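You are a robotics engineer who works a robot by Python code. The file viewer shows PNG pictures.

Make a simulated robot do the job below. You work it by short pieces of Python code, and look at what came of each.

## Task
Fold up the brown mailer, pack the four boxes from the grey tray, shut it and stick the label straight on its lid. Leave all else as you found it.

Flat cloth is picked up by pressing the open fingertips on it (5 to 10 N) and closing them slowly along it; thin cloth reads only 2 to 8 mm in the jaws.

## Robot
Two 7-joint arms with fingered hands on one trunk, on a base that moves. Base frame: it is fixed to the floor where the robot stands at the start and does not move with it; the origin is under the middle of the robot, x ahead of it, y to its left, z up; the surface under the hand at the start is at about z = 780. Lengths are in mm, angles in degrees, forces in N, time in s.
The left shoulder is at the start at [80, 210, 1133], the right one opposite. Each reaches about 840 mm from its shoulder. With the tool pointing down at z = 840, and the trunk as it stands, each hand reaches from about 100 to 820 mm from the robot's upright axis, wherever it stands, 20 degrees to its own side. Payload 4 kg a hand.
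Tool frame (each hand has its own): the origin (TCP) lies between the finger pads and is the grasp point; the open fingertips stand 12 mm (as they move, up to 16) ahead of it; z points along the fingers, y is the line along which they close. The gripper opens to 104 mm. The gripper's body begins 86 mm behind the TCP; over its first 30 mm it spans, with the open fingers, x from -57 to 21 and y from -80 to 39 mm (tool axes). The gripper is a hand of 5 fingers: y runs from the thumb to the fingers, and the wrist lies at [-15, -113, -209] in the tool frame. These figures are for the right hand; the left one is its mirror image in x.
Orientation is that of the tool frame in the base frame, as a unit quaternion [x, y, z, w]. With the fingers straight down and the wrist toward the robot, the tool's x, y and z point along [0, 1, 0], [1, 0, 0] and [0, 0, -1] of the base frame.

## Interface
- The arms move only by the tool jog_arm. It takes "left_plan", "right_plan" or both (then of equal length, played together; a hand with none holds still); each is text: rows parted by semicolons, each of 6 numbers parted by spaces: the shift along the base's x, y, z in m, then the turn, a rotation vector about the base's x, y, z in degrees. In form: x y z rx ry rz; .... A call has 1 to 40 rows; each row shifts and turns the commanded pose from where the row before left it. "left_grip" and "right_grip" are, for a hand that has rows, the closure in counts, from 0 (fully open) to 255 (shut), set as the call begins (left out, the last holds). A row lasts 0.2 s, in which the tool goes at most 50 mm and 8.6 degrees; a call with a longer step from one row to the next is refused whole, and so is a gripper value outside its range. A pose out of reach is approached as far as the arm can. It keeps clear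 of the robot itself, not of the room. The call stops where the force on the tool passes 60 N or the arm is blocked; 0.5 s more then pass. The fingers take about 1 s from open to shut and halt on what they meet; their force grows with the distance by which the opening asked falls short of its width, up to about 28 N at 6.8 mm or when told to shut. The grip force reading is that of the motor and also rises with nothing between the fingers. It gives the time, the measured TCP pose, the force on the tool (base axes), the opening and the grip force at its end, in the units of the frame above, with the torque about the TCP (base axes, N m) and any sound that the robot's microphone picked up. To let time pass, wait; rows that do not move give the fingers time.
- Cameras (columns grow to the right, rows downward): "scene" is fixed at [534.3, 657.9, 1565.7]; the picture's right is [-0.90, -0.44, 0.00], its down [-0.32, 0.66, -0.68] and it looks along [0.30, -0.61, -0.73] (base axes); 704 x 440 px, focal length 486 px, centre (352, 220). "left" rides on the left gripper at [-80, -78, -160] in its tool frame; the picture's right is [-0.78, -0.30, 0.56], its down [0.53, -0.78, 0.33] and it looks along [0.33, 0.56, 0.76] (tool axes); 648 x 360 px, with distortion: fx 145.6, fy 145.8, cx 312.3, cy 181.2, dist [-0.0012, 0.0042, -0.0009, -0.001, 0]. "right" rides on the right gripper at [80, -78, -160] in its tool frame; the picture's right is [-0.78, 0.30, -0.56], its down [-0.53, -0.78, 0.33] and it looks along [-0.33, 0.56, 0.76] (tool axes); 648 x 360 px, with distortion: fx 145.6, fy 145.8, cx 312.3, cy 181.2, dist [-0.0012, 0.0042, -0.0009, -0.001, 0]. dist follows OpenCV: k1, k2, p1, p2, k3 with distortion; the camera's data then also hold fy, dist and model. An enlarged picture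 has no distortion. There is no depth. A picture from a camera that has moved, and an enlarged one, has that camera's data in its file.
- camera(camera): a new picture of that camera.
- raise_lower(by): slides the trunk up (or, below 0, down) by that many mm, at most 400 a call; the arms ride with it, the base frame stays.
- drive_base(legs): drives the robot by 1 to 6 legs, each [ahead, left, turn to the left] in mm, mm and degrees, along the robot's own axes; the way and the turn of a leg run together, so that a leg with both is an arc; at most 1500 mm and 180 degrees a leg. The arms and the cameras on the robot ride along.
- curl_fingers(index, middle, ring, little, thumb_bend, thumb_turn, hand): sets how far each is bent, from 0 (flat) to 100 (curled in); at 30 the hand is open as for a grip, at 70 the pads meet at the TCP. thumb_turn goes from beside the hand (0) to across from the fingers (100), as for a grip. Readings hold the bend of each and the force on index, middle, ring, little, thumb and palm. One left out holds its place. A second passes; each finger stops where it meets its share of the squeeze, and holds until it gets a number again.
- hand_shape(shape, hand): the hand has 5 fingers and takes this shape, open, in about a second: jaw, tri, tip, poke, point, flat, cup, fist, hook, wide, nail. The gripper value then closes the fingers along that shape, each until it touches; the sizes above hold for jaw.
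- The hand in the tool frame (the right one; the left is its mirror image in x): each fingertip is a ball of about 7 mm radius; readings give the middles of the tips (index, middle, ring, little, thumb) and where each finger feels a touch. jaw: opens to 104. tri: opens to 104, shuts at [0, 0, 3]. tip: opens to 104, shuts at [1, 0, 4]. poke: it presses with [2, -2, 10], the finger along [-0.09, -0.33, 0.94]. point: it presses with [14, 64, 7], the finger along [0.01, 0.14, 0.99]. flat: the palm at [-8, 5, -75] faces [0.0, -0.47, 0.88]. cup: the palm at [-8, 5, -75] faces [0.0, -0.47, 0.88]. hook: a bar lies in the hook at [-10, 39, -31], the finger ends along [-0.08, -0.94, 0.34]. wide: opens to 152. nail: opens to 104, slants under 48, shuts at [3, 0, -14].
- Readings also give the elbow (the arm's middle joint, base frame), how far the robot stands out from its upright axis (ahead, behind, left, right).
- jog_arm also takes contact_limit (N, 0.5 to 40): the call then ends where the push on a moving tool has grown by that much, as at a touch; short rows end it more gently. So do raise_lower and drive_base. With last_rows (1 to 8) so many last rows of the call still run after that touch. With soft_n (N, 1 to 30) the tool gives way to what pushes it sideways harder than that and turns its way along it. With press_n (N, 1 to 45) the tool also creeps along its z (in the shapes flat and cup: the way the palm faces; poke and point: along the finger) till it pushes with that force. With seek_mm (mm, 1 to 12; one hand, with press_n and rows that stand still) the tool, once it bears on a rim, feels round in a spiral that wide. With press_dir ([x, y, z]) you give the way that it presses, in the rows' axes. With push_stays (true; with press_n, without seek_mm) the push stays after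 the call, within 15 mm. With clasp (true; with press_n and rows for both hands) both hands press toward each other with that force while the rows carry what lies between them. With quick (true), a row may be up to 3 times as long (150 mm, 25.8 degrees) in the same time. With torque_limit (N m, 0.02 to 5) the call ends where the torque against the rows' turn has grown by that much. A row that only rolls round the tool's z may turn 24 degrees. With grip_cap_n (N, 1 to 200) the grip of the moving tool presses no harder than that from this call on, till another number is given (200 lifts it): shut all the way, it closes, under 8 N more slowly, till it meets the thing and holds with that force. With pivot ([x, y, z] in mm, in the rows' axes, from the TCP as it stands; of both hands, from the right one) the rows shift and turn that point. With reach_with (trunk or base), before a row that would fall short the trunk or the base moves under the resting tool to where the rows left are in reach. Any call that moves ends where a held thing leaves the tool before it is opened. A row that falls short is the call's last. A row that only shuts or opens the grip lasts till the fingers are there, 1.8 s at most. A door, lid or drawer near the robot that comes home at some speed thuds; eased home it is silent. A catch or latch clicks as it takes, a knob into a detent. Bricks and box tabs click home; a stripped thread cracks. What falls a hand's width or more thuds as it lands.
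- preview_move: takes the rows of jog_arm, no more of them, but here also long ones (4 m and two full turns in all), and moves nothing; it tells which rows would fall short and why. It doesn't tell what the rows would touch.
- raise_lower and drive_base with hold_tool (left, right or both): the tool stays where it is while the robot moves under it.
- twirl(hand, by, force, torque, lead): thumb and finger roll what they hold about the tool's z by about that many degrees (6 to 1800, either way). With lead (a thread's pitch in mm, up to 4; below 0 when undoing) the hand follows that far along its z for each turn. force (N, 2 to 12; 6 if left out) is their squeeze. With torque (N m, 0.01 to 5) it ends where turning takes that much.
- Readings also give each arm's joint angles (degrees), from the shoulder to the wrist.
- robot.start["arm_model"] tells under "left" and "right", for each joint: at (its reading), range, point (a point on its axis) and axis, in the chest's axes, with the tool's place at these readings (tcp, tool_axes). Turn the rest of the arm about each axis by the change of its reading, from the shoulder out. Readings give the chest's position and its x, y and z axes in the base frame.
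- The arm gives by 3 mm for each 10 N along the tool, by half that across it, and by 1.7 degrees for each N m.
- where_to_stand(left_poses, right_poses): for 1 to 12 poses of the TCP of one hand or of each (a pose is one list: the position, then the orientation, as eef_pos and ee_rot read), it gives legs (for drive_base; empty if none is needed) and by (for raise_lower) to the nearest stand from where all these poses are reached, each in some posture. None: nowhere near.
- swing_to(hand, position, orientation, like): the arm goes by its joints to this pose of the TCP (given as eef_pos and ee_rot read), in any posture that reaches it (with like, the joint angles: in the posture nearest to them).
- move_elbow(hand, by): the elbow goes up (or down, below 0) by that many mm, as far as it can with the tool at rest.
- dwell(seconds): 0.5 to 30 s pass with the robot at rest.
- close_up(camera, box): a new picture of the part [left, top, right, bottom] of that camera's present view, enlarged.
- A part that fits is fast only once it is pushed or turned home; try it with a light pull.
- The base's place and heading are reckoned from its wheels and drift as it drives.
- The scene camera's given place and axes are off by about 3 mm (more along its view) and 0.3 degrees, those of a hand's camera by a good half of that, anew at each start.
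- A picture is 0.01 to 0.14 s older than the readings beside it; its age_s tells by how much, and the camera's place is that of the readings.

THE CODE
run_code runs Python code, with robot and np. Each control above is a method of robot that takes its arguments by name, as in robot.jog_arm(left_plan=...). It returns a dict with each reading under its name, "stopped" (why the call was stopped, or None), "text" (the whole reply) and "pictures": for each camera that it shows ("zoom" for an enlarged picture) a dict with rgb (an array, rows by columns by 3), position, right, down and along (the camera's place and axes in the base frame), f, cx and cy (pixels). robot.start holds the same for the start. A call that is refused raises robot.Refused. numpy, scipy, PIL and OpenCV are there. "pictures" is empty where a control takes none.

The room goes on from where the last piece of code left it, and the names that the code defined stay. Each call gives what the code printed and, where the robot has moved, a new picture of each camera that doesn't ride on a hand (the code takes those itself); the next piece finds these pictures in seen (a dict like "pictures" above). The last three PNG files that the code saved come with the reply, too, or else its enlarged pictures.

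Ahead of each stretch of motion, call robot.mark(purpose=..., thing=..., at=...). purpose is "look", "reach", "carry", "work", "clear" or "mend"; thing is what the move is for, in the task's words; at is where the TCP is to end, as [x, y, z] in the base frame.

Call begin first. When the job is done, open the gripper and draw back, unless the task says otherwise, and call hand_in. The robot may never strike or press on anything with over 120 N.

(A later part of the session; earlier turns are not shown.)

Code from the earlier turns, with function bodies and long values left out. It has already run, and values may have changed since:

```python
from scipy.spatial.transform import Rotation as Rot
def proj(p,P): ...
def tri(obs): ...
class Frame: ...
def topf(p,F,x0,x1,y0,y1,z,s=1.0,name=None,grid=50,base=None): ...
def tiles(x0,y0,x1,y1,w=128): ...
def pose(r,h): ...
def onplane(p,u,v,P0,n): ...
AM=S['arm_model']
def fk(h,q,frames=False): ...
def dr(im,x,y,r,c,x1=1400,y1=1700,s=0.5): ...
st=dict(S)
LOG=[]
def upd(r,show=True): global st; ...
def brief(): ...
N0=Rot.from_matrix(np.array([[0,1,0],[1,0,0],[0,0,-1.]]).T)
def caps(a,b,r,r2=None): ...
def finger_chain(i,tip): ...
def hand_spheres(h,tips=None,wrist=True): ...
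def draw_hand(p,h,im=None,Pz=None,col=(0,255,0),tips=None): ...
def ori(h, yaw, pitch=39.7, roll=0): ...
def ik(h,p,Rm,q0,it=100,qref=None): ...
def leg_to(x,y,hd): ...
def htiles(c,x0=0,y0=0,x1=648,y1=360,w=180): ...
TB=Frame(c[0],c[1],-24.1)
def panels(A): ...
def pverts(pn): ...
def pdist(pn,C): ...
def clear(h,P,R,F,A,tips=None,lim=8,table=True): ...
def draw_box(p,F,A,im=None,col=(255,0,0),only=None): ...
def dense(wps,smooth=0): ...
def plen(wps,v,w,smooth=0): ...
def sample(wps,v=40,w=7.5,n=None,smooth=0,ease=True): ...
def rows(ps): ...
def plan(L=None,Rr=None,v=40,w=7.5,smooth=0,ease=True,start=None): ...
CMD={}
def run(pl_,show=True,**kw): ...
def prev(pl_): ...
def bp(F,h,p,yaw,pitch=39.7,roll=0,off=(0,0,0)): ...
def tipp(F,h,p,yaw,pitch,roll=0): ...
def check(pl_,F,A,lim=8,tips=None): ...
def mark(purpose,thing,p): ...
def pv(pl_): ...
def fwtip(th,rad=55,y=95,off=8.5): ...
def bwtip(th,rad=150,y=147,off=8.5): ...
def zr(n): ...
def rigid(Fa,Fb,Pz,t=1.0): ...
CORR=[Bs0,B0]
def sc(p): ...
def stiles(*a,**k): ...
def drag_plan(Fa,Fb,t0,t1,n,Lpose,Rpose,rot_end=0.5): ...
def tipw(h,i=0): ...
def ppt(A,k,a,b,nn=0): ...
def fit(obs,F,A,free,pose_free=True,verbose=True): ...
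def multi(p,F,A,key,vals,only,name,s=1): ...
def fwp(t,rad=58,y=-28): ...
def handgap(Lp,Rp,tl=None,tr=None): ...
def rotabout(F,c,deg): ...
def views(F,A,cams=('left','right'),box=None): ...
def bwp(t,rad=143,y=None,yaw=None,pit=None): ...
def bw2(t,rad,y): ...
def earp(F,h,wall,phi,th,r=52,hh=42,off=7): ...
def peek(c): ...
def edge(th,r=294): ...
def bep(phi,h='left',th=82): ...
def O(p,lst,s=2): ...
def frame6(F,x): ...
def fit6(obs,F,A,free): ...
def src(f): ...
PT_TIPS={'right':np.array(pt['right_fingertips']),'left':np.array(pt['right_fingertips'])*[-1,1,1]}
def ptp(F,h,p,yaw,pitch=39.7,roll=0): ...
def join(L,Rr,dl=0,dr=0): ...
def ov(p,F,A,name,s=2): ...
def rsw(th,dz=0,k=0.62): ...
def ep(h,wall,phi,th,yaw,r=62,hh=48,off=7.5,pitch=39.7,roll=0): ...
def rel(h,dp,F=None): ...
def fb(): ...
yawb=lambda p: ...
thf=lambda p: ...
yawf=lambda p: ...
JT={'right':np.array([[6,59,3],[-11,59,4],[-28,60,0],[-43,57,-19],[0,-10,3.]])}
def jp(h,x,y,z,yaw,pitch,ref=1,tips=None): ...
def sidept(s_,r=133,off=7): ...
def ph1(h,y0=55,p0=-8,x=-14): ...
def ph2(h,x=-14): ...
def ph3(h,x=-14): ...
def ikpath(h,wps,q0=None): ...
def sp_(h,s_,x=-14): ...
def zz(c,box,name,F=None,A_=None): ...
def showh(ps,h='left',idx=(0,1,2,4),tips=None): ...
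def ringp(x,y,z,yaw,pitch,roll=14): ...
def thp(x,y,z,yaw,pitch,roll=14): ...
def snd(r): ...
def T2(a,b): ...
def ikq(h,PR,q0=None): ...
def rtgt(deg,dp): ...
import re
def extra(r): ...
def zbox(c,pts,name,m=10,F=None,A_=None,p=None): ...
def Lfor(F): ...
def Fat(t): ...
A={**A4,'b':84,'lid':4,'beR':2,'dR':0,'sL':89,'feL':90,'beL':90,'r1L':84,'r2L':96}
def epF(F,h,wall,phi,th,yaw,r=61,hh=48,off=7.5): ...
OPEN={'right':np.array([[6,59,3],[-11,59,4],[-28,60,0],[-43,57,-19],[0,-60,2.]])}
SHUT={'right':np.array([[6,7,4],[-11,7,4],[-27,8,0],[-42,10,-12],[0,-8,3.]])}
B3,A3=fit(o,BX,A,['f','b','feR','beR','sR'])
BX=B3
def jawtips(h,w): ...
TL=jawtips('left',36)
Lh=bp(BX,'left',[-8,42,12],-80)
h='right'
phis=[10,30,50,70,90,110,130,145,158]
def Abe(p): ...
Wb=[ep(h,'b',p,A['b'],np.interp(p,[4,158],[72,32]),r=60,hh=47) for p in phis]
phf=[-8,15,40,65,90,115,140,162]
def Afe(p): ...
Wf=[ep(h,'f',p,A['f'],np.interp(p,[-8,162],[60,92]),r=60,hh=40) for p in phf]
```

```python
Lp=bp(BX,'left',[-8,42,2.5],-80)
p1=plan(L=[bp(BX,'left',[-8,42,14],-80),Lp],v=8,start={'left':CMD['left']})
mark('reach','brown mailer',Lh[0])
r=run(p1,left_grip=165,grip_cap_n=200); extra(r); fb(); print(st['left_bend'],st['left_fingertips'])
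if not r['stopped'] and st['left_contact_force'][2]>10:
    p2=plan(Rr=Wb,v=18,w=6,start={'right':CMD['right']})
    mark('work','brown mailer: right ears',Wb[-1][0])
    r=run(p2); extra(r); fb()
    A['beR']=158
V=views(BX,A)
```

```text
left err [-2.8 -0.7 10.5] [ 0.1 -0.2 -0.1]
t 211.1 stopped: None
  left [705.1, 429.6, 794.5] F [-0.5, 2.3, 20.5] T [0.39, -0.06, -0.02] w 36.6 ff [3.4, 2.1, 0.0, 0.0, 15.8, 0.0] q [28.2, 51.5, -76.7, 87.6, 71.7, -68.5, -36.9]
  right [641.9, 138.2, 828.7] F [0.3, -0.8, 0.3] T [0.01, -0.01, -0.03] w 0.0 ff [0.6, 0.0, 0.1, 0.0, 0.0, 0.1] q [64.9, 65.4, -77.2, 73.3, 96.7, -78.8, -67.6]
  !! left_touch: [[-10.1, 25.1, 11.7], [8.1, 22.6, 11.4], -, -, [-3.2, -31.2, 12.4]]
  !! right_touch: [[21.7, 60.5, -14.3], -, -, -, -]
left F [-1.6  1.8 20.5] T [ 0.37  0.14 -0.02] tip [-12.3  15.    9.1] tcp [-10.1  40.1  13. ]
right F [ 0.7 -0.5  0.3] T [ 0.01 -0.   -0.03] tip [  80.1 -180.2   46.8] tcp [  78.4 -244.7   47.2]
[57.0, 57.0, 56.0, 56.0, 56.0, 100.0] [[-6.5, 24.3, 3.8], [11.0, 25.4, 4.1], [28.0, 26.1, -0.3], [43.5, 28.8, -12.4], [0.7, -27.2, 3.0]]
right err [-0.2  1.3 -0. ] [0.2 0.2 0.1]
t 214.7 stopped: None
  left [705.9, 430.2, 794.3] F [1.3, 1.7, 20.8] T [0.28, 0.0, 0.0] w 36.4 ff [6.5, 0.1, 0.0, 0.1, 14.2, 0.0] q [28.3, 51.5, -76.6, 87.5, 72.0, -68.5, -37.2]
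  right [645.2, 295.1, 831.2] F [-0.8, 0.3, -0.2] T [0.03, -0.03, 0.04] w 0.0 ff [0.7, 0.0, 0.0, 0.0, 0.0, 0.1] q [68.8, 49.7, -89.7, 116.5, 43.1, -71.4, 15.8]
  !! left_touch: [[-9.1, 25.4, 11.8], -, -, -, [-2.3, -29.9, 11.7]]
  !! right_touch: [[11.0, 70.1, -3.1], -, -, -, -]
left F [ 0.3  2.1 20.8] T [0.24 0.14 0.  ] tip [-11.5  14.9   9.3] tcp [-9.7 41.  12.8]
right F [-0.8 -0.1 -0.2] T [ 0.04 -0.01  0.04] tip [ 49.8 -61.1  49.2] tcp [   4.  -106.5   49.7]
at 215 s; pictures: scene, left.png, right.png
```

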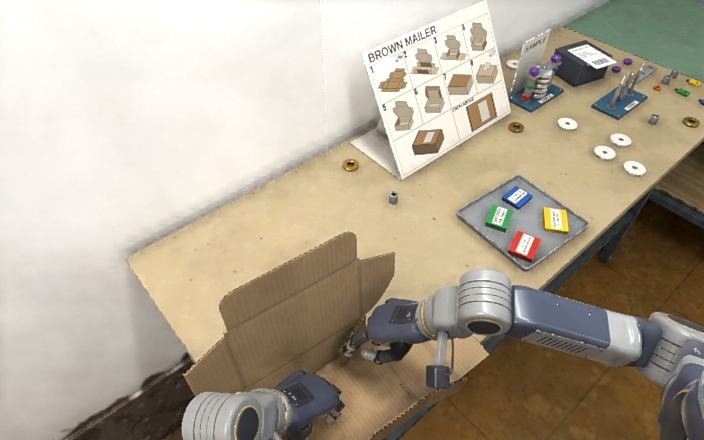

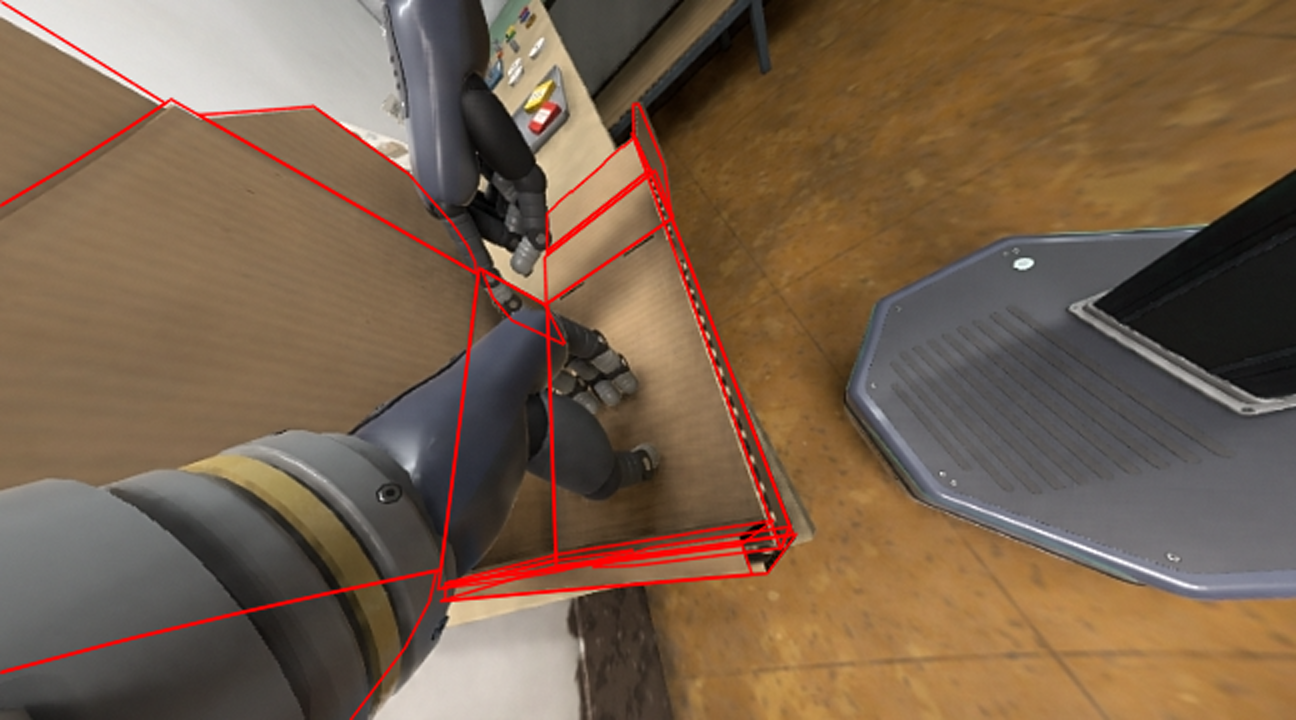

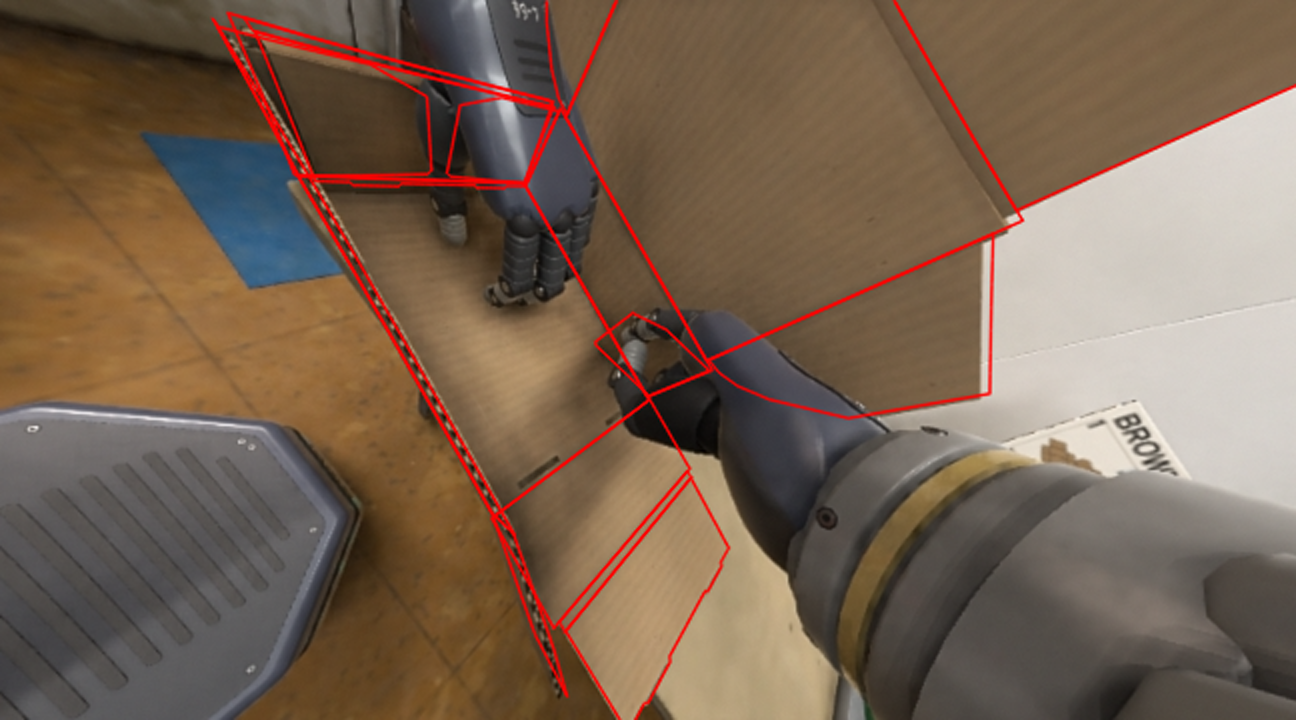

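```python
h='right'
Wt=[ptp(BX,h,[30,-68,68],34),ptp(BX,h,[-15,-105,92],42),ptp(BX,h,[-85,-165,95],54),ptp(BX,h,[-106,-176,72],58),ptp(BX,h,[-104,-175,44],60)]
pt=plan(Rr=Wt,v=35,w=7,smooth=1,start={h:CMD[h]})
check(pt,BX,{**A,'beR':85},lim=5,tips=PT_TIPS[h]); print(len(pt[h]))
pf=plan(Rr=Wf,v=18,w=6,start={h:Wt[-1]})
print(pv({h:pt[h]+pf[h][1:]}))
```

```text
right 0 {'beR:r2': 3.4, 'beR:r1': 2.9}
right 8 {'feR:i2': 4.6}
9
every row is in reach
at 215 s; pictures: scene
```

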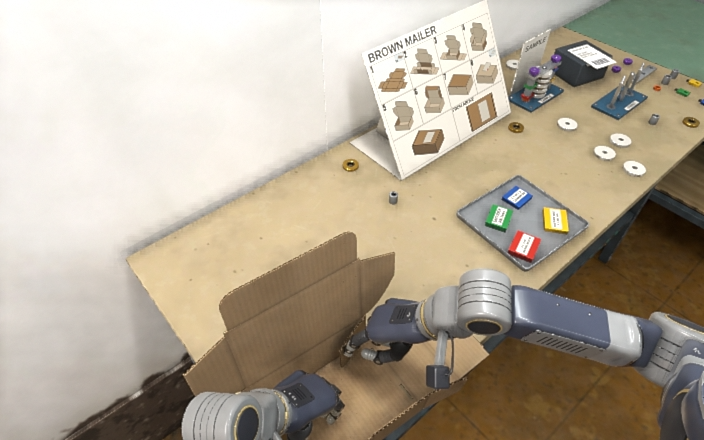

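```python
mark('work','brown mailer: right ears',Wf[-1][0])
r=run({h:pt[h]+pf[h][1:]}); extra(r); fb()
A['beR']=85; A['feR']=162
V=views(BX,A)
```

```text
right err [-0.2  0.2  0.2] [-0.  -0.1  0.1]
t 219.7 stopped: None
  left [706.1, 430.0, 794.2] F [-0.4, 1.5, 19.7] T [0.25, -0.02, -0.04] w 37.0 ff [5.9, 0.1, 0.0, 0.1, 13.9, 0.0] q [28.5, 52.1, -77.4, 87.5, 72.5, -67.8, -37.0]
  right [599.8, 302.1, 824.6] F [0.4, 0.0, -0.4] T [-0.01, 0.01, -0.06] w 0.0 ff [0.4, 0.0, 0.0, 0.0, 0.1, 0.0] q [61.4, 37.8, -64.7, 102.1, 72.5, -98.9, -60.0]
  !! left_touch: [[-10.3, 25.9, 12.8], -, -, -, [-4.0, -30.0, 12.0]]
  !! right_touch: [[19.1, 71.2, 3.8], -, -, -, -]
left F [-1.1  1.1 19.7] T [ 0.23  0.11 -0.04] tip [-11.3  14.9   9.2] tcp [-9.4 40.9 12.7]
right F [ 0.3  0.2 -0.4] T [-0.01  0.   -0.06] tip [-55.4 -57.6  44.6] tcp [ -38.9 -122.8   43.1]
at 220 s; pictures: scene, left.png, right.png
```

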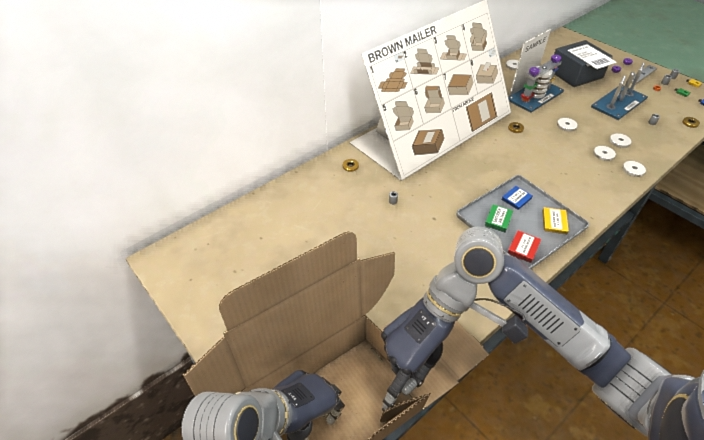

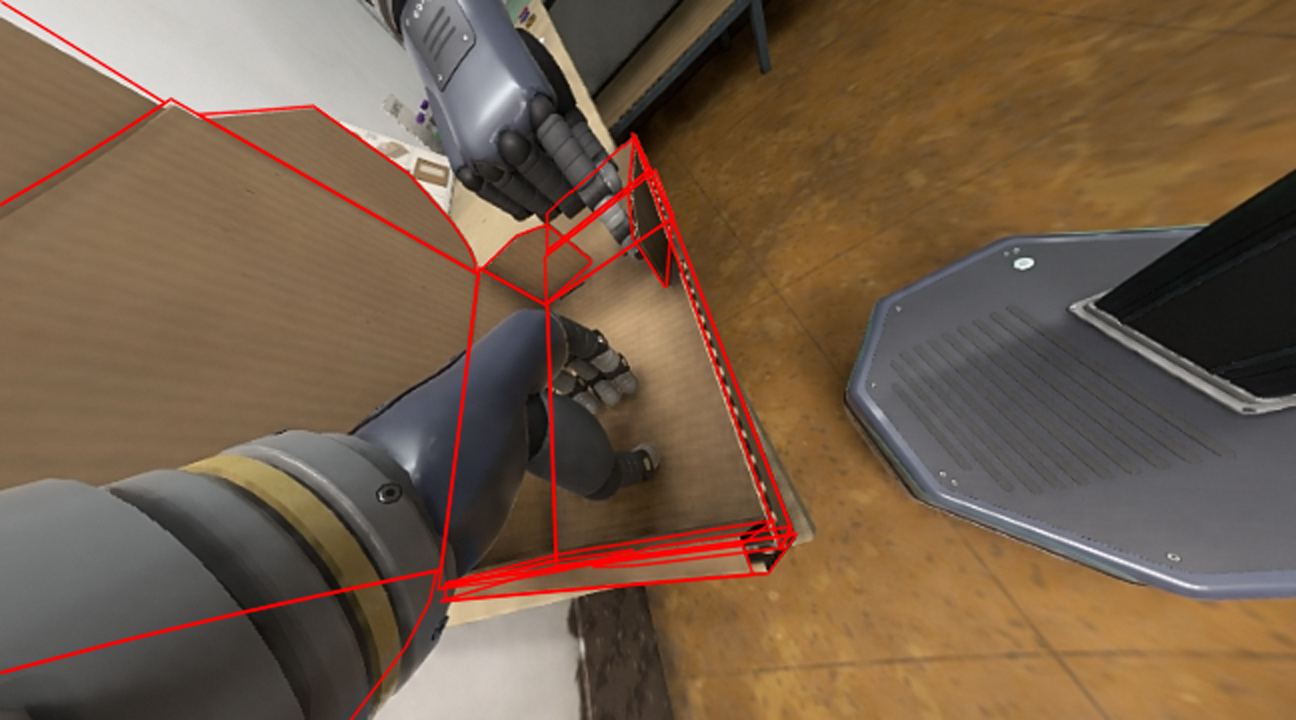

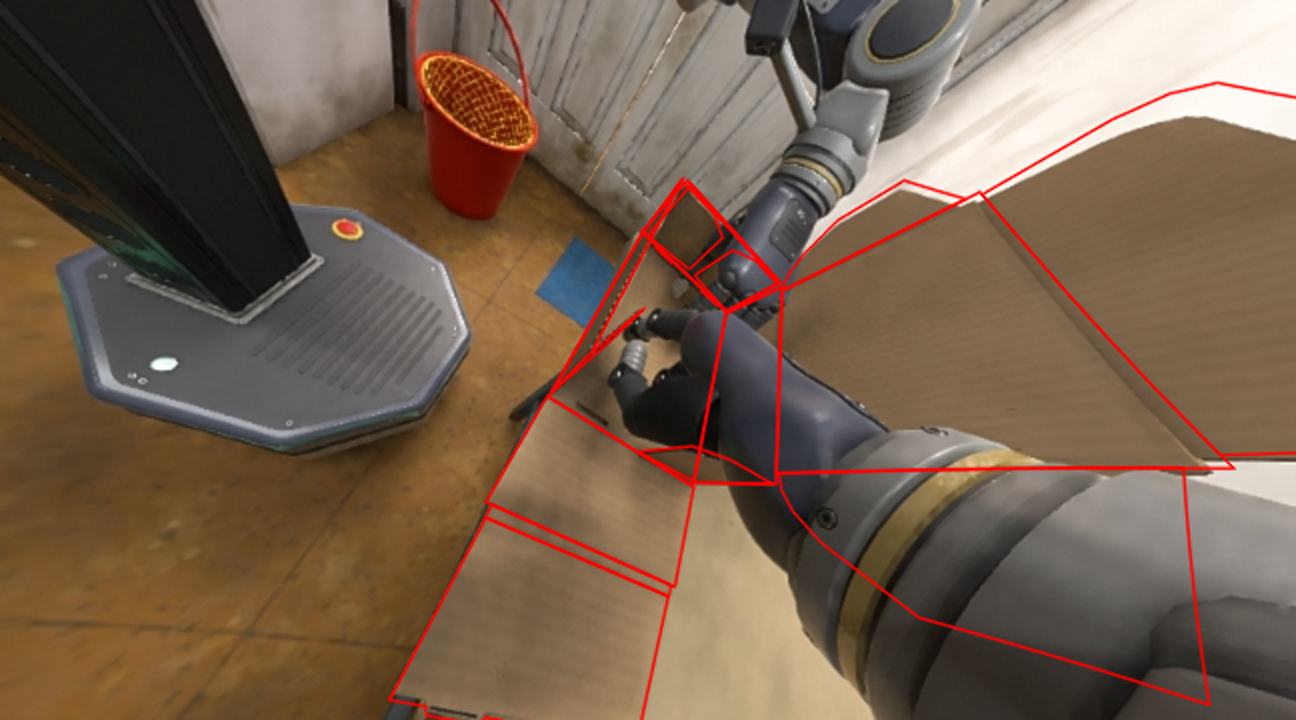

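```python
def ypr(h,R,F):
    M=R*N0.inv()*Rot.from_euler('y',39.7,degrees=True); e=M.as_euler('ZYX',degrees=True); return np.array([e[0]-F.deg,e[1],e[2]*(-1 if h=='left' else 1)])
last=None
for s in LOG:
    if 120<s['time_s']<204 and s['time_s']!=last:
        last=s['time_s']; P,R=pose(s,'left'); t=np.array(s['left_fingertips'])
        print(s['time_s'],'yp',ypr('left',R,TB).round(0),'mid',TB.l(P+R.apply(t[1])).round(0),'th',TB.l(P+R.apply(t[4])).round(0),'F',TB.lv(s['left_contact_force']).round(0),s['left_bend'],s['left_finger forces'][:5])
```

```text
122.6 yp [-56.  49.  -0.] mid [93. 57. 93.] th [89. 15. 56.] F [-4.  9. -4.] [0.0, 100.0, 100.0, 100.0, 99.0, 87.0] [8.9, 1.2, 0.0, 0.1, 0.6]
123.9 yp [-56.  48.  -0.] mid [103. 104. 100.] th [99. 62. 62.] F [-0.  1.  0.] [0.0, 100.0, 100.0, 100.0, 98.0, 87.0] [0.0, 0.0, 0.0, 0.1, 0.7]
125.9 yp [-79.  39.  -0.] mid [190. 171. 109.] th [170. 128.  78.] F [-1.  1.  0.] [0.0, 100.0, 100.0, 100.0, 99.0, 87.0] [0.0, 0.0, 0.1, 0.0, 0.0]
126.8 yp [-79.  39.  -0.] mid [190. 171. 109.] th [171. 128.  77.] F [ 1. -1.  0.] [29.0, 100.0, 100.0, 100.0, 99.0, 87.0] [0.1, 0.1, 0.1, 0.0, 0.0]
129.1 yp [-80.  39.   0.] mid [179. 111. 106.] th [159.  69.  74.] F [-0.  0. -1.] [29.0, 100.0, 100.0, 100.0, 99.0, 87.0] [0.0, 0.0, 0.0, 0.1, 0.1]
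132.3 yp [-60.  40.  -0.] mid [102.  92. 112.] th [97. 46. 80.] F [1. 1. 0.] [29.0, 100.0, 100.0, 100.0, 99.0, 87.0] [0.9, 0.0, 0.0, 0.0, 0.0]
134.6 yp [-37.  40.   0.] mid [ 70.  -6. 109.] th [ 84. -50.  77.] F [-1. -0.  0.] [29.0, 100.0, 100.0, 100.0, 99.0, 87.0] [0.6, 0.0, 0.0, 0.0, 0.1]
135.5 yp [-35.  40.  -0.] mid [ 77. -10. 109.] th [ 92. -54.  76.] F [-1.  0. -1.] [28.0, 100.0, 100.0, 100.0, 99.0, 87.0] [0.6, 0.0, 0.0, 0.0, 0.0]
137.2 yp [-57.  39.  -0.] mid [ 43.  96. 138.] th [ 41.  50. 106.] F [-0.  0.  0.] [29.0, 100.0, 100.0, 100.0, 99.0, 87.0] [0.0, 0.0, 0.0, 0.0, 0.0]
141.6 yp [-95.  40.   0.] mid [ 51.   6. 106.] th [ 21. -29.  74.] F [-0.  1.  1.] [28.0, 100.0, 100.0, 100.0, 99.0, 87.0] [0.5, 0.0, 0.0, 0.0, 0.0]
142.5 yp [-97.  39.  -0.] mid [ 46.   1. 104.] th [ 14. -34.  73.] F [1. 0. 0.] [28.0, 100.0, 100.0, 100.0, 99.0, 87.0] [0.4, 0.1, 0.0, 0.0, 0.1]
145.2 yp [-73.  -6.  -0.] mid [ 68. 261. -14.] th [ 55. 206.  -9.] F [ 0.  0. -0.] [29.0, 100.0, 100.0, 100.0, 99.0, 87.0] [0.0, 0.0, 0.0, 0.0, 0.0]
146.5 yp [-73.  -6.  -0.] mid [ 76. 232. -28.] th [ 71. 218. -56.] F [0. 1. 1.] [31.0, 80.0, 82.0, 83.0, 68.0, 100.0] [0.0, 0.0, 0.1, 0.1, 0.0]
147.8 yp [-73.  -6.  -0.] mid [ 89. 191. -17.] th [ 71. 218. -59.] F [1. 0. 0.] [30.0, 46.0, 55.0, 70.0, 67.0, 100.0] [0.0, 0.1, 0.0, 0.1, 0.0]
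150.9 yp [-89.  -6.   0.] mid [ 84.  68. 109.] th [ 73. 117.  59.] F [ 0.  1. -1.] [31.0, 30.0, 30.0, 34.0, 68.0, 100.0] [1.0, 0.0, 0.0, 0.0, 0.0]
152.8 yp [-95.  -5.   0.] mid [ 79. -19. 133.] th [72. 29. 85.] F [0. 1. 0.] [30.0, 32.0, 30.0, 30.0, 68.0, 100.0] [1.5, 0.0, 0.0, 0.1, 0.1]
154.5 yp [-95.   0.  -0.] mid [ 73. -57.  97.] th [68. -3. 57.] F [1. 2. 3.] [30.0, 32.0, 30.0, 30.0, 68.0, 100.0] [0.0, 2.6, 0.1, 0.1, 0.2]
156.9 yp [-94.  30.  -1.] mid [ 72. -83.  69.] th [67. -5. 56.] F [ 1.  5. 30.] [27.0, 28.0, 30.0, 30.0, 65.0, 100.0] [11.5, 16.2, 1.3, 0.0, 5.3]
160.6 yp [-68.  14.  14.] mid [ 38. -77.  83.] th [ -2. -24.  57.] F [-5.  1.  2.] [31.0, 30.0, 30.0, 30.0, 65.0, 100.0] [0.1, 0.1, 1.2, 0.1, 6.0]
161.7 yp [-73.  13.  14.] mid [ 20. -68.  85.] th [-13. -17.  64.] F [0. 0. 1.] [31.0, 32.0, 30.0, 30.0, 66.0, 100.0] [0.1, 0.4, 0.4, 0.1, 0.0]
163.6 yp [-94.  16.  14.] mid [  4. -52.  84.] th [-10.  10.  65.] F [0. 0. 2.] [31.0, 30.0, 29.0, 30.0, 65.0, 100.0] [0.1, 0.8, 0.2, 0.0, 0.0]
165.0 yp [-94.  16.  14.] mid [  5. -52.  86.] th [-14.  31.  54.] F [0. 0. 0.] [31.0, 30.0, 29.0, 30.0, 58.0, 100.0] [0.0, 0.4, 0.5, 0.0, 0.0]
166.6 yp [-95.  15.   0.] mid [ 64. -68.  84.] th [60. 14. 48.] F [-1. -1.  2.] [31.0, 30.0, 30.0, 30.0, 58.0, 100.0] [1.1, 0.0, 0.0, 0.1, 0.1]
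168.7 yp [-95.  15.   0.] mid [ 65. -68.  84.] th [59. -4. 56.] F [0. 0. 2.] [33.0, 30.0, 30.0, 30.0, 68.0, 100.0] [1.6, 0.0, 0.0, 0.0, 0.1]
170.8 yp [-92.  25.  -0.] mid [ 70. -72.  69.] th [ 62. -11.  56.] F [-1.  5.  3.] [30.0, 33.0, 30.0, 30.0, 68.0, 100.0] [0.1, 1.5, 0.1, 0.1, 4.9]
171.6 yp [-92.  30.  -0.] mid [ 73. -72.  53.] th [ 64. -11.  46.] F [-0.  3.  4.] [30.0, 33.0, 30.0, 30.0, 69.0, 100.0] [0.0, 1.7, 0.0, 0.0, 4.1]
172.9 yp [-92.  30.   0.] mid [ 74. -58.  47.] th [65. -9. 40.] F [ 2. -6. -0.] [60.0, 46.0, 63.0, 64.0, 67.0, 100.0] [3.0, 0.0, 1.0, 4.4, 1.9]
174.0 yp [-93.  31.   0.] mid [ 74. -59.  47.] th [65. -6. 38.] F [ 3. -8. -1.] [68.0, 46.0, 69.0, 69.0, 69.0, 100.0] [5.3, 0.0, 2.7, 6.9, 7.7]
175.3 yp [-93.  31.   0.] mid [ 74. -27.  44.] th [62. -9. 38.] F [ 2. -7.  1.] [70.0, 71.0, 71.0, 71.0, 70.0, 100.0] [5.6, 7.6, 7.6, 7.0, 20.4]
176.5 yp [-93.  43.   0.] mid [ 71. -28.  43.] th [62. -8. 39.] F [-1. -4.  4.] [71.0, 72.0, 72.0, 73.0, 70.0, 100.0] [5.4, 8.6, 5.0, 6.6, 20.6]
181.1 yp [-92.  43.  -0.] mid [ 74. -24.  43.] th [64. -6. 39.] F [-1.  0.  6.] [71.0, 72.0, 73.0, 72.0, 70.0, 100.0] [5.7, 10.4, 3.8, 0.0, 20.6]
182.7 yp [-92.  43.  -0.] mid [ 74. -24.  43.] th [64. -6. 39.] F [-1.  1.  6.] [71.0, 72.0, 73.0, 72.0, 70.0, 100.0] [5.9, 10.5, 3.7, 0.0, 20.5]
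184.6 yp [-92.  43.  -0.] mid [ 74. -24.  43.] th [65. -6. 39.] F [-0.  0.  5.] [71.0, 72.0, 73.0, 72.0, 70.0, 100.0] [6.0, 10.4, 3.6, 0.1, 20.4]
186.3 yp [-92.  43.  -0.] mid [ 73. -21.  43.] th [64. -3. 38.] F [-1.  4.  5.] [71.0, 73.0, 73.0, 72.0, 70.0, 100.0] [5.3, 9.6, 2.7, 0.0, 21.4]
187.8 yp [-92.  43.  -0.] mid [ 73. -21.  44.] th [65. -3. 38.] F [1. 1. 5.] [71.0, 73.0, 73.0, 72.0, 70.0, 100.0] [5.6, 9.5, 3.8, 0.0, 20.3]
189.1 yp [-92.  43.  -0.] mid [ 73. -25.  42.] th [64. -7. 36.] F [1. 2. 9.] [71.0, 73.0, 73.0, 72.0, 70.0, 100.0] [5.8, 9.7, 4.0, 0.0, 22.0]
190.9 yp [-92.  43.  -0.] mid [ 75. -25.  39.] th [66. -4. 34.] F [-1.  0.  6.] [71.0, 72.0, 73.0, 72.0, 70.0, 100.0] [3.1, 2.4, 2.9, 0.0, 9.0]
192.2 yp [-92.  43.  -1.] mid [ 75. -25.  39.] th [66. -5. 34.] F [1. 0. 5.] [71.0, 72.0, 73.0, 72.0, 70.0, 100.0] [2.9, 1.9, 2.7, 0.1, 8.4]
192.9 yp [-92.  43.  -1.] mid [ 75. -25.  39.] th [66. -5. 34.] F [1. 0. 5.] [71.0, 72.0, 73.0, 72.0, 70.0, 100.0] [2.9, 2.0, 2.7, 0.0, 8.4]
193.8 yp [-92.  43.  -0.] mid [ 77. -23.  38.] th [65. -5. 34.] F [0. 0. 3.] [71.0, 73.0, 73.0, 72.0, 68.0, 100.0] [5.2, 7.5, 5.5, 0.0, 18.2]
194.5 yp [-92.  43.  -0.] mid [ 76. -24.  40.] th [65. -5. 34.] F [ 2. -0.  5.] [71.0, 73.0, 73.0, 72.0, 67.0, 100.0] [4.9, 7.8, 5.6, 0.1, 17.9]
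195.8 yp [-93.  43.   0.] mid [ 73. -20.  41.] th [64. -2. 33.] F [2. 0. 2.] [72.0, 74.0, 75.0, 77.0, 69.0, 100.0] [4.4, 7.6, 6.2, 2.9, 20.8]
198.8 yp [-92.  43.   0.] mid [ 74. -20.  41.] th [62. -3. 32.] F [-1.  1.  4.] [72.0, 74.0, 76.0, 78.0, 70.0, 100.0] [7.0, 8.0, 7.7, 0.1, 23.0]
201.4 yp [-117.   44.    3.] mid [ 67. -29.  43.] th [ 63. -10.  34.] F [-0.  1.  0.] [72.0, 74.0, 77.0, 78.0, 70.0, 100.0] [9.6, 7.3, 6.7, 0.0, 23.4]
202.3 yp [-117.   44.    3.] mid [ 43. -80.  28.] th [80. 25. 38.] F [-1. -0.  0.] [33.0, 33.0, 32.0, 38.0, 13.0, 100.0] [0.0, 0.1, 0.1, 0.0, 0.0]
203.3 yp [-117.   44.    3.] mid [ 42. -84.  28.] th [80. 28. 40.] F [-0.  1. -0.] [30.0, 30.0, 30.0, 30.0, 32.0, 97.0] [0.0, 0.0, 0.0, 0.1, 0.0]
at 220 s; pictures: none, as the robot has not moved
```

```python
ks=set()
for s in LOG: ks|=set(s.keys())
print(sorted(ks))
seenl=set()
for s in LOG:
    for l in s['text'].split('\n'):
        if not re.match(r'(left|right|time|trunk|robot x|stands|chest)',l) and l not in seenl: seenl.add(l); print(s['time_s'],l[:200])
z1=zbox('right',[BX.w(p) for p in ([-77,119,0],[77,119,0],[-77,119,78],[77,119,78])],'z1.png',m=4)
z2=zbox('left',[BX.w(p) for p in ([-80,119,0],[80,119,0],[-85,119,78],[85,119,78])],'z2.png',m=10)
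```

```text
['arm_model', 'chest axes', 'chest position', "left joints allow a turn about the tool's z of", 'left_bend', 'left_contact_force', 'left_ee_rot', 'left_eef_pos', 'left_elbow', 'left_finger forces', 'left_fingertips', 'left_grip_force', 'left_grip_width', 'left_joint angles', 'left_mean force', 'left_shape', 'left_torque', 'left_touch', 'pictures', "right joints allow a turn about the tool's z of", 'right_bend', 'right_contact_force', 'right_ee_rot', 'right_eef_pos', 'right_elbow', 'right_finger forces', 'right_fingertips', 'right_grip_force', 'right_grip_width', 'right_joint angles', 'right_mean force', 'right_shape', 'right_torque', 'right_touch', 'robot x, y, heading', 'stands out', 'stopped', 'stopped in row 1 (left hand)', 'stopped in row 3 (left hand)', 'stopped in row 5 (left hand)', 'stopped in row 6 (left hand)', 'taken', 'text', 'time_s', 'trunk travel left (down, up)']
95.3 stopped in row 6 (left hand): the force on the tool changed by as much as was asked; the commanded pose now lies on the row's line, as far along as the tool got
123.9 stopped in row 5 (left hand): the held thing left the tool; the commanded pose is now the measured one
161.7 stopped in row 3 (left hand): the held thing left the tool; the commanded pose is now the measured one
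203.3 stopped in row 1 (left hand): the held thing left the tool; the commanded pose is now the measured one
208.5 taken
at 220 s; pictures: z1.png, z2.png
```

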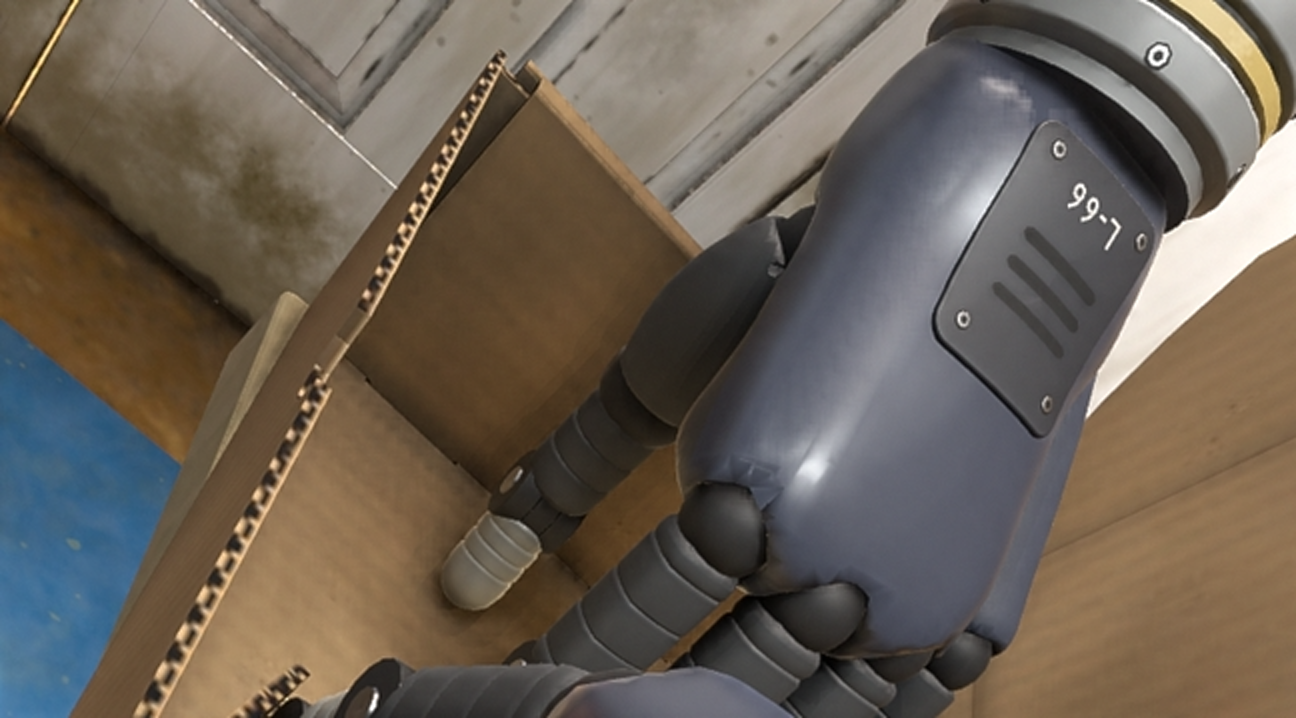

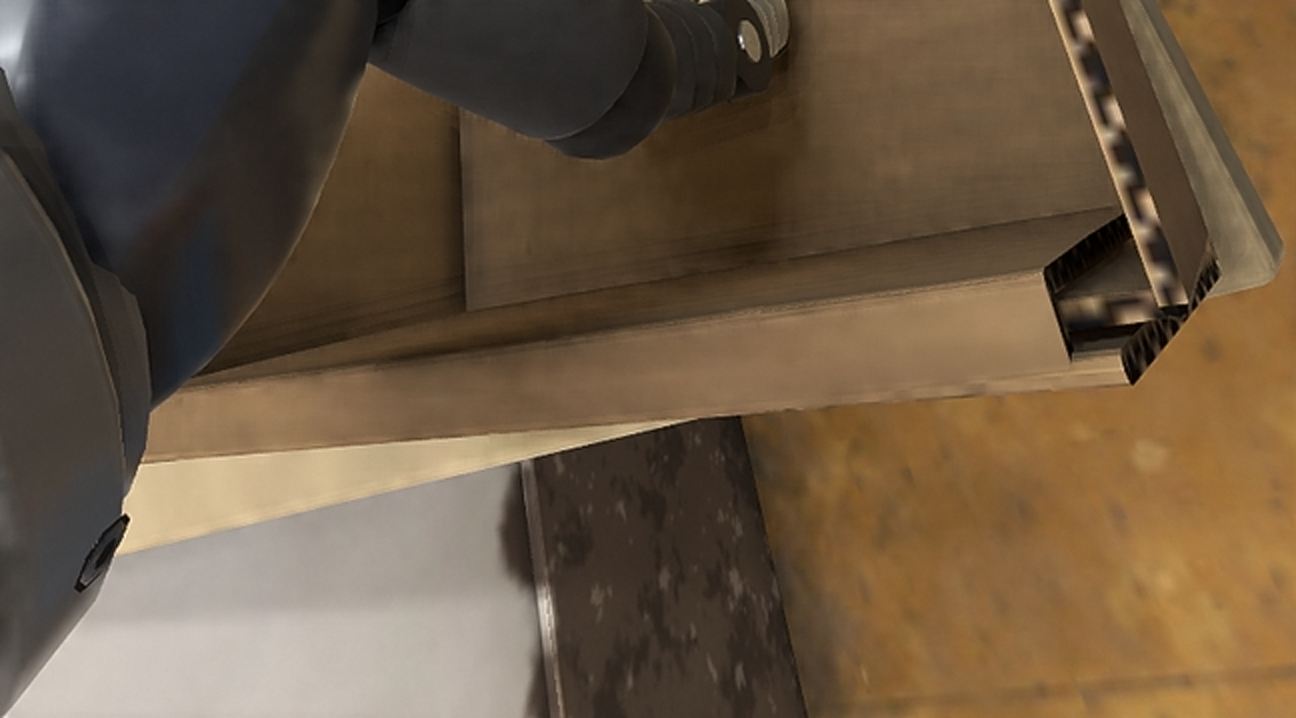

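```python
h='right'; A['feR']=82; A['beR']=85
def Asd(s,r1=0,r2=0): return {**A,'sR':s,'r1R':r1,'r2R':r2}
for yaw,pitch,roll in ((40,-8,0),(30,-8,0),(20,-8,0),(30,-15,0),(40,-15,0),(30,-15,-10),(40,-20,-10)):
    off=JT[h][1]
    w=bp(BX,h,[-68,-245,-18],yaw,pitch,roll,off)
    print(yaw,pitch,roll,[BX.l(w[0]+w[1].apply(t)).round().tolist() for t in JT[h]])
    print('   ',clear(h,*w,BX,Asd(0),JT[h],lim=9)); ikpath(h,[w],q0=[90,70,-90,110,90,-40,-40])
print(st['right_joint angles'],[j['range'] for j in robot.start['arm_model']['right']['joints']] if 'joints' in robot.start['arm_model']['right'] else robot.start['arm_model']['right'])
```

```text
40 -8 0 [[-79.0, -232.0, -17.0], [-68.0, -245.0, -18.0], [-59.0, -259.0, -15.0], [-61.0, -281.0, -4.0], [-111.0, -267.0, -68.0]]
    {'inR:m2': -3.7, 'inR:m3': -3.2, 'inR:l3': 0.9, 'inR:r1': 6.7, 'inR:r3': -4.6, 'inR:l2': 7.7, 'inR:r2': -8.0, 'table:r3': 5.8}
[ 107.   59. -141.   79.  164.  -62. -145.] 82.8 27.8 elbow T [-385. -532.  214.] wrist T [-180. -505.   -4.]
30 -8 0 [[-77.0, -231.0, -17.0], [-68.0, -245.0, -18.0], [-61.0, -261.0, -15.0], [-68.0, -282.0, -4.0], [-114.0, -259.0, -68.0]]
    {'inR:m2': -3.4, 'inR:m3': -2.9, 'inR:l3': 1.3, 'inR:r3': -4.6, 'inR:l2': 8.7, 'inR:r2': -6.5, 'table:r3': 8.5}
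[ 107.   60. -147.   82.  164.  -60. -153.] 113.9 42.8 elbow T [-384. -535.  219.] wrist T [-196. -481.  -10.]
20 -8 0 [[-75.0, -229.0, -17.0], [-68.0, -245.0, -18.0], [-64.0, -262.0, -15.0], [-74.0, -281.0, -4.0], [-116.0, -251.0, -68.0]]
    {'inR:m2': -3.2, 'inR:m3': -2.7, 'inR:l3': 1.5, 'inR:r3': -4.1, 'inR:r2': -4.6}
[ 107.   57. -147.   84.  164.  -58. -163.] 129.3 55.6 elbow T [-382. -527.  205.] wrist T [-188. -451.  -12.]
30 -15 0 [[-77.0, -231.0, -17.0], [-68.0, -245.0, -18.0], [-62.0, -261.0, -15.0], [-69.0, -283.0, -6.0], [-109.0, -256.0, -74.0]]
    {'inR:m2': -1.8, 'inR:m3': -1.3, 'inR:l3': 3.4, 'inR:r3': -3.0, 'inR:r2': -3.8, 'table:r3': 8.9}
[ 107.   54. -146.   73.  164.  -70. -155.] 119.7 43.0 elbow T [-380. -521.  194.] wrist T [-198. -486.  -43.]
40 -15 0 [[-80.0, -233.0, -17.0], [-68.0, -245.0, -18.0], [-59.0, -260.0, -15.0], [-63.0, -282.0, -6.0], [-106.0, -263.0, -74.0]]
    {'inR:m2': -2.2, 'inR:m3': -1.7, 'inR:l3': 3.1, 'inR:r1': 7.5, 'inR:r3': -3.0, 'inR:r2': -5.9, 'table:r3': 6.1}
[ 107.   53. -139.   70.  164.  -71. -147.] 87.4 28.1 elbow T [-381. -516.  188.] wrist T [-181. -507.  -37.]
30 -15 -10 [[-76.0, -230.0, -20.0], [-68.0, -245.0, -18.0], [-63.0, -261.0, -12.0], [-72.0, -280.0, -1.0], [-105.0, -262.0, -75.0]]
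    {'inR:m2': -0.8, 'inR:m3': -0.3, 'inR:l3': -1.1, 'inR:r3': -4.9, 'inR:r2': -5.4}
[ 107.   55. -147.   73.  164.  -70. -166.] 128.0 46.4 elbow T [-380. -522.  195.] wrist T [-202. -484.  -44.]
40 -20 -10 [[-79.0, -232.0, -20.0], [-68.0, -245.0, -18.0], [-61.0, -260.0, -12.0], [-67.0, -282.0, -3.0], [-97.0, -265.0, -78.0]]
    {'inR:m2': 0.1, 'inR:m3': 0.6, 'inR:l3': 0.6, 'inR:r3': -4.3, 'inR:r2': -4.8, 'table:r3': 7.6}
[ 107.   49. -139.   65.  164.  -77. -159.] 99.7 30.9 elbow T [-377. -504.  170.] wrist T [-185. -501.  -62.]
[61.4, 37.8, -64.7, 102.1, 72.5, -98.9, -60.0] {'at': [-13.78, 49.31, -1.06, 95.94, -8.5, -108.92, 9.32], 'range': [[-107.0, 107.0], [-66.0, 124.0], [-147.0, 147.0], [2.0, 147.0], [-164.0, 164.0], [-115.0, 115.0], [-172.0, 172.0]], 'point': [[76.8, -210.6, 70.2], [77.0, -210.6, 0.2], [143.4, -194.3, -58.3], [285.9, -159.7, -210.0], [322.4, -149.0, -119.6], [434.0, -117.7, 48.3], [476.4, -117.7, -7.4]], 'axis': [[0.0026, 0.0005, -1.0], [0.2382, -0.9712, 0.0001], [0.7382, 0.181, -0.6499], [0.2499, -0.9682, 0.0143], [0.5469, 0.1533, 0.823], [0.129, -0.9868, 0.0981], [0.6052, 0.0, -0.7961]], 'slides': [False, False, False, False, False, False, False], 'tcp': [548.4, -102.7, -160.4], 'tool_axes': [[0.0, 1.0, -0.0001], [1.0, 0.0, 0.0042], [0.0042, -0.0001, -1.0]]}
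at 220 s; pictures: none, as the robot has not moved
```

```python
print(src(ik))
rng=np.random.default_rng(0)
def iks(h,PR,n=25,Cpos=None,Rcm=None,show=True):
    C_=np.array(st['chest position']) if Cpos is None else Cpos; Rc_=np.array(st['chest axes']).T if Rcm is None else Rcm
    rg=np.array(robot.start['arm_model'][h]['range']); out=[]
    for k in range(n):
        q0=np.array(st[h+'_joint angles']) if k==0 else rg[:,0]+(rg[:,1]-rg[:,0])*(0.1+0.8*rng.random(7))
        q,e,a,pts=ik(h,Rc_.T@(PR[0]-C_),Rc_.T@PR[1].as_matrix(),q0)
        if e<1 and a<1:
            mar=np.minimum(q-rg[:,0],rg[:,1]-q).min(); out.append((round(mar),q.round(),TB.l(C_+Rc_@pts[3]).round()))
    out.sort(key=lambda x:-x[0])
    if show:
        for o in out[:show if show is not True else 4]: print('    ',o)
    return out
for yaw,pitch in ((55,-8),(40,-8),(30,-8),(15,-8)):
    w=bp(BX,h,[-68,-245,-22],yaw,pitch,0,JT[h][1]); print(yaw,pitch); iks(h,w,show=5)
```

```text
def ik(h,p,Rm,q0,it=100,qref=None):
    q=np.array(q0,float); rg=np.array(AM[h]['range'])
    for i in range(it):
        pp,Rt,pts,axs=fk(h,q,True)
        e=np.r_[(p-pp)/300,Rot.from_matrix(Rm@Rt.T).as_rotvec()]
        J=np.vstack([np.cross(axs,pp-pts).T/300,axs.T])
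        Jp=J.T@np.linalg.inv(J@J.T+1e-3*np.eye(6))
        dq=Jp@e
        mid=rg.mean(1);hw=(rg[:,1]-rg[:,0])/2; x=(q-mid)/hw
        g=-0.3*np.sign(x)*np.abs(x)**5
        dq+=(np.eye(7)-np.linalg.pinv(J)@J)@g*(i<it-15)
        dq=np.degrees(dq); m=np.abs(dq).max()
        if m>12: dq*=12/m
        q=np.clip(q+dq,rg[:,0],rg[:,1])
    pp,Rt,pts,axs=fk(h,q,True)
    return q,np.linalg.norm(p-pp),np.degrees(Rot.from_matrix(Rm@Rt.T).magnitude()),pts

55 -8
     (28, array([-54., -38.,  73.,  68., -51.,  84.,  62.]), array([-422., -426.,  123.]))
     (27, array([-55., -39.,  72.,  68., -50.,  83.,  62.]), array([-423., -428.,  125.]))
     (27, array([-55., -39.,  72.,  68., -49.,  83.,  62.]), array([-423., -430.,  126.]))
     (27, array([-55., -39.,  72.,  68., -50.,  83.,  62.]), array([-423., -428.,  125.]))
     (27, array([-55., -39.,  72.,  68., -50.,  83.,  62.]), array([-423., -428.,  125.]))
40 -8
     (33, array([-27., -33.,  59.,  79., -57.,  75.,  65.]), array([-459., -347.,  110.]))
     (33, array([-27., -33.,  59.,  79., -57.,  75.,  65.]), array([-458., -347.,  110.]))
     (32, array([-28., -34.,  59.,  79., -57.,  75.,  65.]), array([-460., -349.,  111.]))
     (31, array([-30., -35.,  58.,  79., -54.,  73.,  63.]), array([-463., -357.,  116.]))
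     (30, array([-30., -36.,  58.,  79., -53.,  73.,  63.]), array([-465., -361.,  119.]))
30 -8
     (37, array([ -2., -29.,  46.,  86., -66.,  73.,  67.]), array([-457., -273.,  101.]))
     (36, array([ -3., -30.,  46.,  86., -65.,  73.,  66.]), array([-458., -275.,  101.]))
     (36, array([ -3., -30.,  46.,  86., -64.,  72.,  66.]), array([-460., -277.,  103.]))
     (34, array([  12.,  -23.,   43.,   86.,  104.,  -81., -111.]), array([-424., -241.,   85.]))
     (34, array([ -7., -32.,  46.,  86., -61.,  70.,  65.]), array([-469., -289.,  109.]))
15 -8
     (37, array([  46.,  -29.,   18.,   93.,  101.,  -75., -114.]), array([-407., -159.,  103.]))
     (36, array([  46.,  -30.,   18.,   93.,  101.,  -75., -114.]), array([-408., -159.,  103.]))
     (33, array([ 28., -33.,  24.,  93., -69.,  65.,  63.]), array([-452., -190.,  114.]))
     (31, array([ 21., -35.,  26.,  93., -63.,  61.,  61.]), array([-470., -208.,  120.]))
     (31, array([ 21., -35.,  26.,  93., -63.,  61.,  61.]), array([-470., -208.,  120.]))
at 220 s; pictures: none, as the robot has not moved
```

```python
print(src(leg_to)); print(CORR[0].o,CORR[0].deg,CORR[1].o,CORR[1].deg)
def baseF(s=None):
    x,y,hd=(s or st)['robot x, y, heading']; return Frame(x,y,hd,0)
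def chest_at(Fn,dz=0):
    F0=baseF(); C_=Fn.w(F0.l(st['chest position']))+[0,0,dz]; Rc_=Rot.from_euler('z',Fn.deg-F0.deg,degrees=True).as_matrix()@np.array(st['chest axes']).T; return C_,Rc_
def standT(x,y,hd=0): p=TB.w([x,y,0]); return Frame(p[0],p[1],TB.deg+hd,0)
def follow(h,wps,ch,q0=None,n=4,show=False):
    q=np.array(st[h+'_joint angles'] if q0 is None else q0,float); rg=np.array(AM[h]['range']); worst=999; out=[]
    for k,(P_,R_) in enumerate(wps):
        C_,Rc_=ch[k] if isinstance(ch,list) else ch
        q,e,a,pts=ik(h,Rc_.T@(P_-C_),Rc_.T@R_.as_matrix(),q,it=40)
        m=np.minimum(q-rg[:,0],rg[:,1]-q).min()-e-a; worst=min(worst,m); out.append(q)
        if show: print('   ',q.round(),round(e),round(a),'elbow',TB.l(C_+Rc_@pts[3]).round())
    return round(worst),out
h='right'
Wup=ptp(BX,h,[-30,-95,105],80)
w0=bp(BX,h,[-66,-245,-24],38,-8,0,JT[h][1])
seq=[w0]+[jp(h,np.interp(s_,[10,60],[-66,-14]),*sidept(s_),np.interp(s_,[10,90],[38,88]),-7) for s_ in (10,35,60,90)]+ph2(h)+ph3(h)
for (x,y,hd) in ((-480,-150,0),(-480,-250,0),(-450,-300,0),(-520,-250,0),(-520,-300,0),(-450,-250,-10),(-500,-330,10)):
    Fn=standT(x,y,hd); F0=baseF()
    chs=[chest_at(Frame(*(F0.o[:2]*(1-t)+Fn.o[:2]*t),F0.deg*(1-t)+Fn.deg*t,0)) for t in np.linspace(0,1,5)]
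    wl,ql=follow('left',[pose(st,'left')]*5,chs)
    Wr=(Fn.w(F0.l(Wup[0])),Rot.from_euler('z',Fn.deg-F0.deg,degrees=True)*Wup[1])
    path=sample([Wr,w0],60,15,ease=False)
    wr,qr=follow(h,path+seq,chs[-1])
    print((x,y,hd),'L',wl,ql[-1].round(),'R',wr,qr[len(path)].round(),qr[-1].round())
```

```text
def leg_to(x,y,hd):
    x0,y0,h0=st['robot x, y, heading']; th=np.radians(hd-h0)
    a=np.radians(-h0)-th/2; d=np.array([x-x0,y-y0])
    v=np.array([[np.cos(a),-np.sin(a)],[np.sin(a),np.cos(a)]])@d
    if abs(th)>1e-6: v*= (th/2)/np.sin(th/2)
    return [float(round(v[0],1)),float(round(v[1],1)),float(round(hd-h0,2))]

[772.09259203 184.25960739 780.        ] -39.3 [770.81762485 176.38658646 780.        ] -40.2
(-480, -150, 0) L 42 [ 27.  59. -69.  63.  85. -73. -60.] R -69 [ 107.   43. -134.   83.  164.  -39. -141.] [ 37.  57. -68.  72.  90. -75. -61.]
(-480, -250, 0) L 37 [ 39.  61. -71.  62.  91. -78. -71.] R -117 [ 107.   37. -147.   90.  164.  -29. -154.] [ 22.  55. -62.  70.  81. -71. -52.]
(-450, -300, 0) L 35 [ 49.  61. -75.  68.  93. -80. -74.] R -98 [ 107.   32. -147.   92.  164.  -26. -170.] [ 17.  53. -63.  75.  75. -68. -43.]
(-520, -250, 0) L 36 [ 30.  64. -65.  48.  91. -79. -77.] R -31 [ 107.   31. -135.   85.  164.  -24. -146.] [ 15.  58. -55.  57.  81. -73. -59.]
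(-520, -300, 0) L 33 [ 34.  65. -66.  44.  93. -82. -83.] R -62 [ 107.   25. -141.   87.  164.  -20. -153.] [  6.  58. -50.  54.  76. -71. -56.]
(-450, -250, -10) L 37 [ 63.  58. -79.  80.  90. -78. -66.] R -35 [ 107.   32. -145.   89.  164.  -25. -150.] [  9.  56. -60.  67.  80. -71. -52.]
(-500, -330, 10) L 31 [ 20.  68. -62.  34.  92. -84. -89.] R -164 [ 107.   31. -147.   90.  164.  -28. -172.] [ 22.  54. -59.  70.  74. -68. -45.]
at 220 s; pictures: none, as the robot has not moved
```

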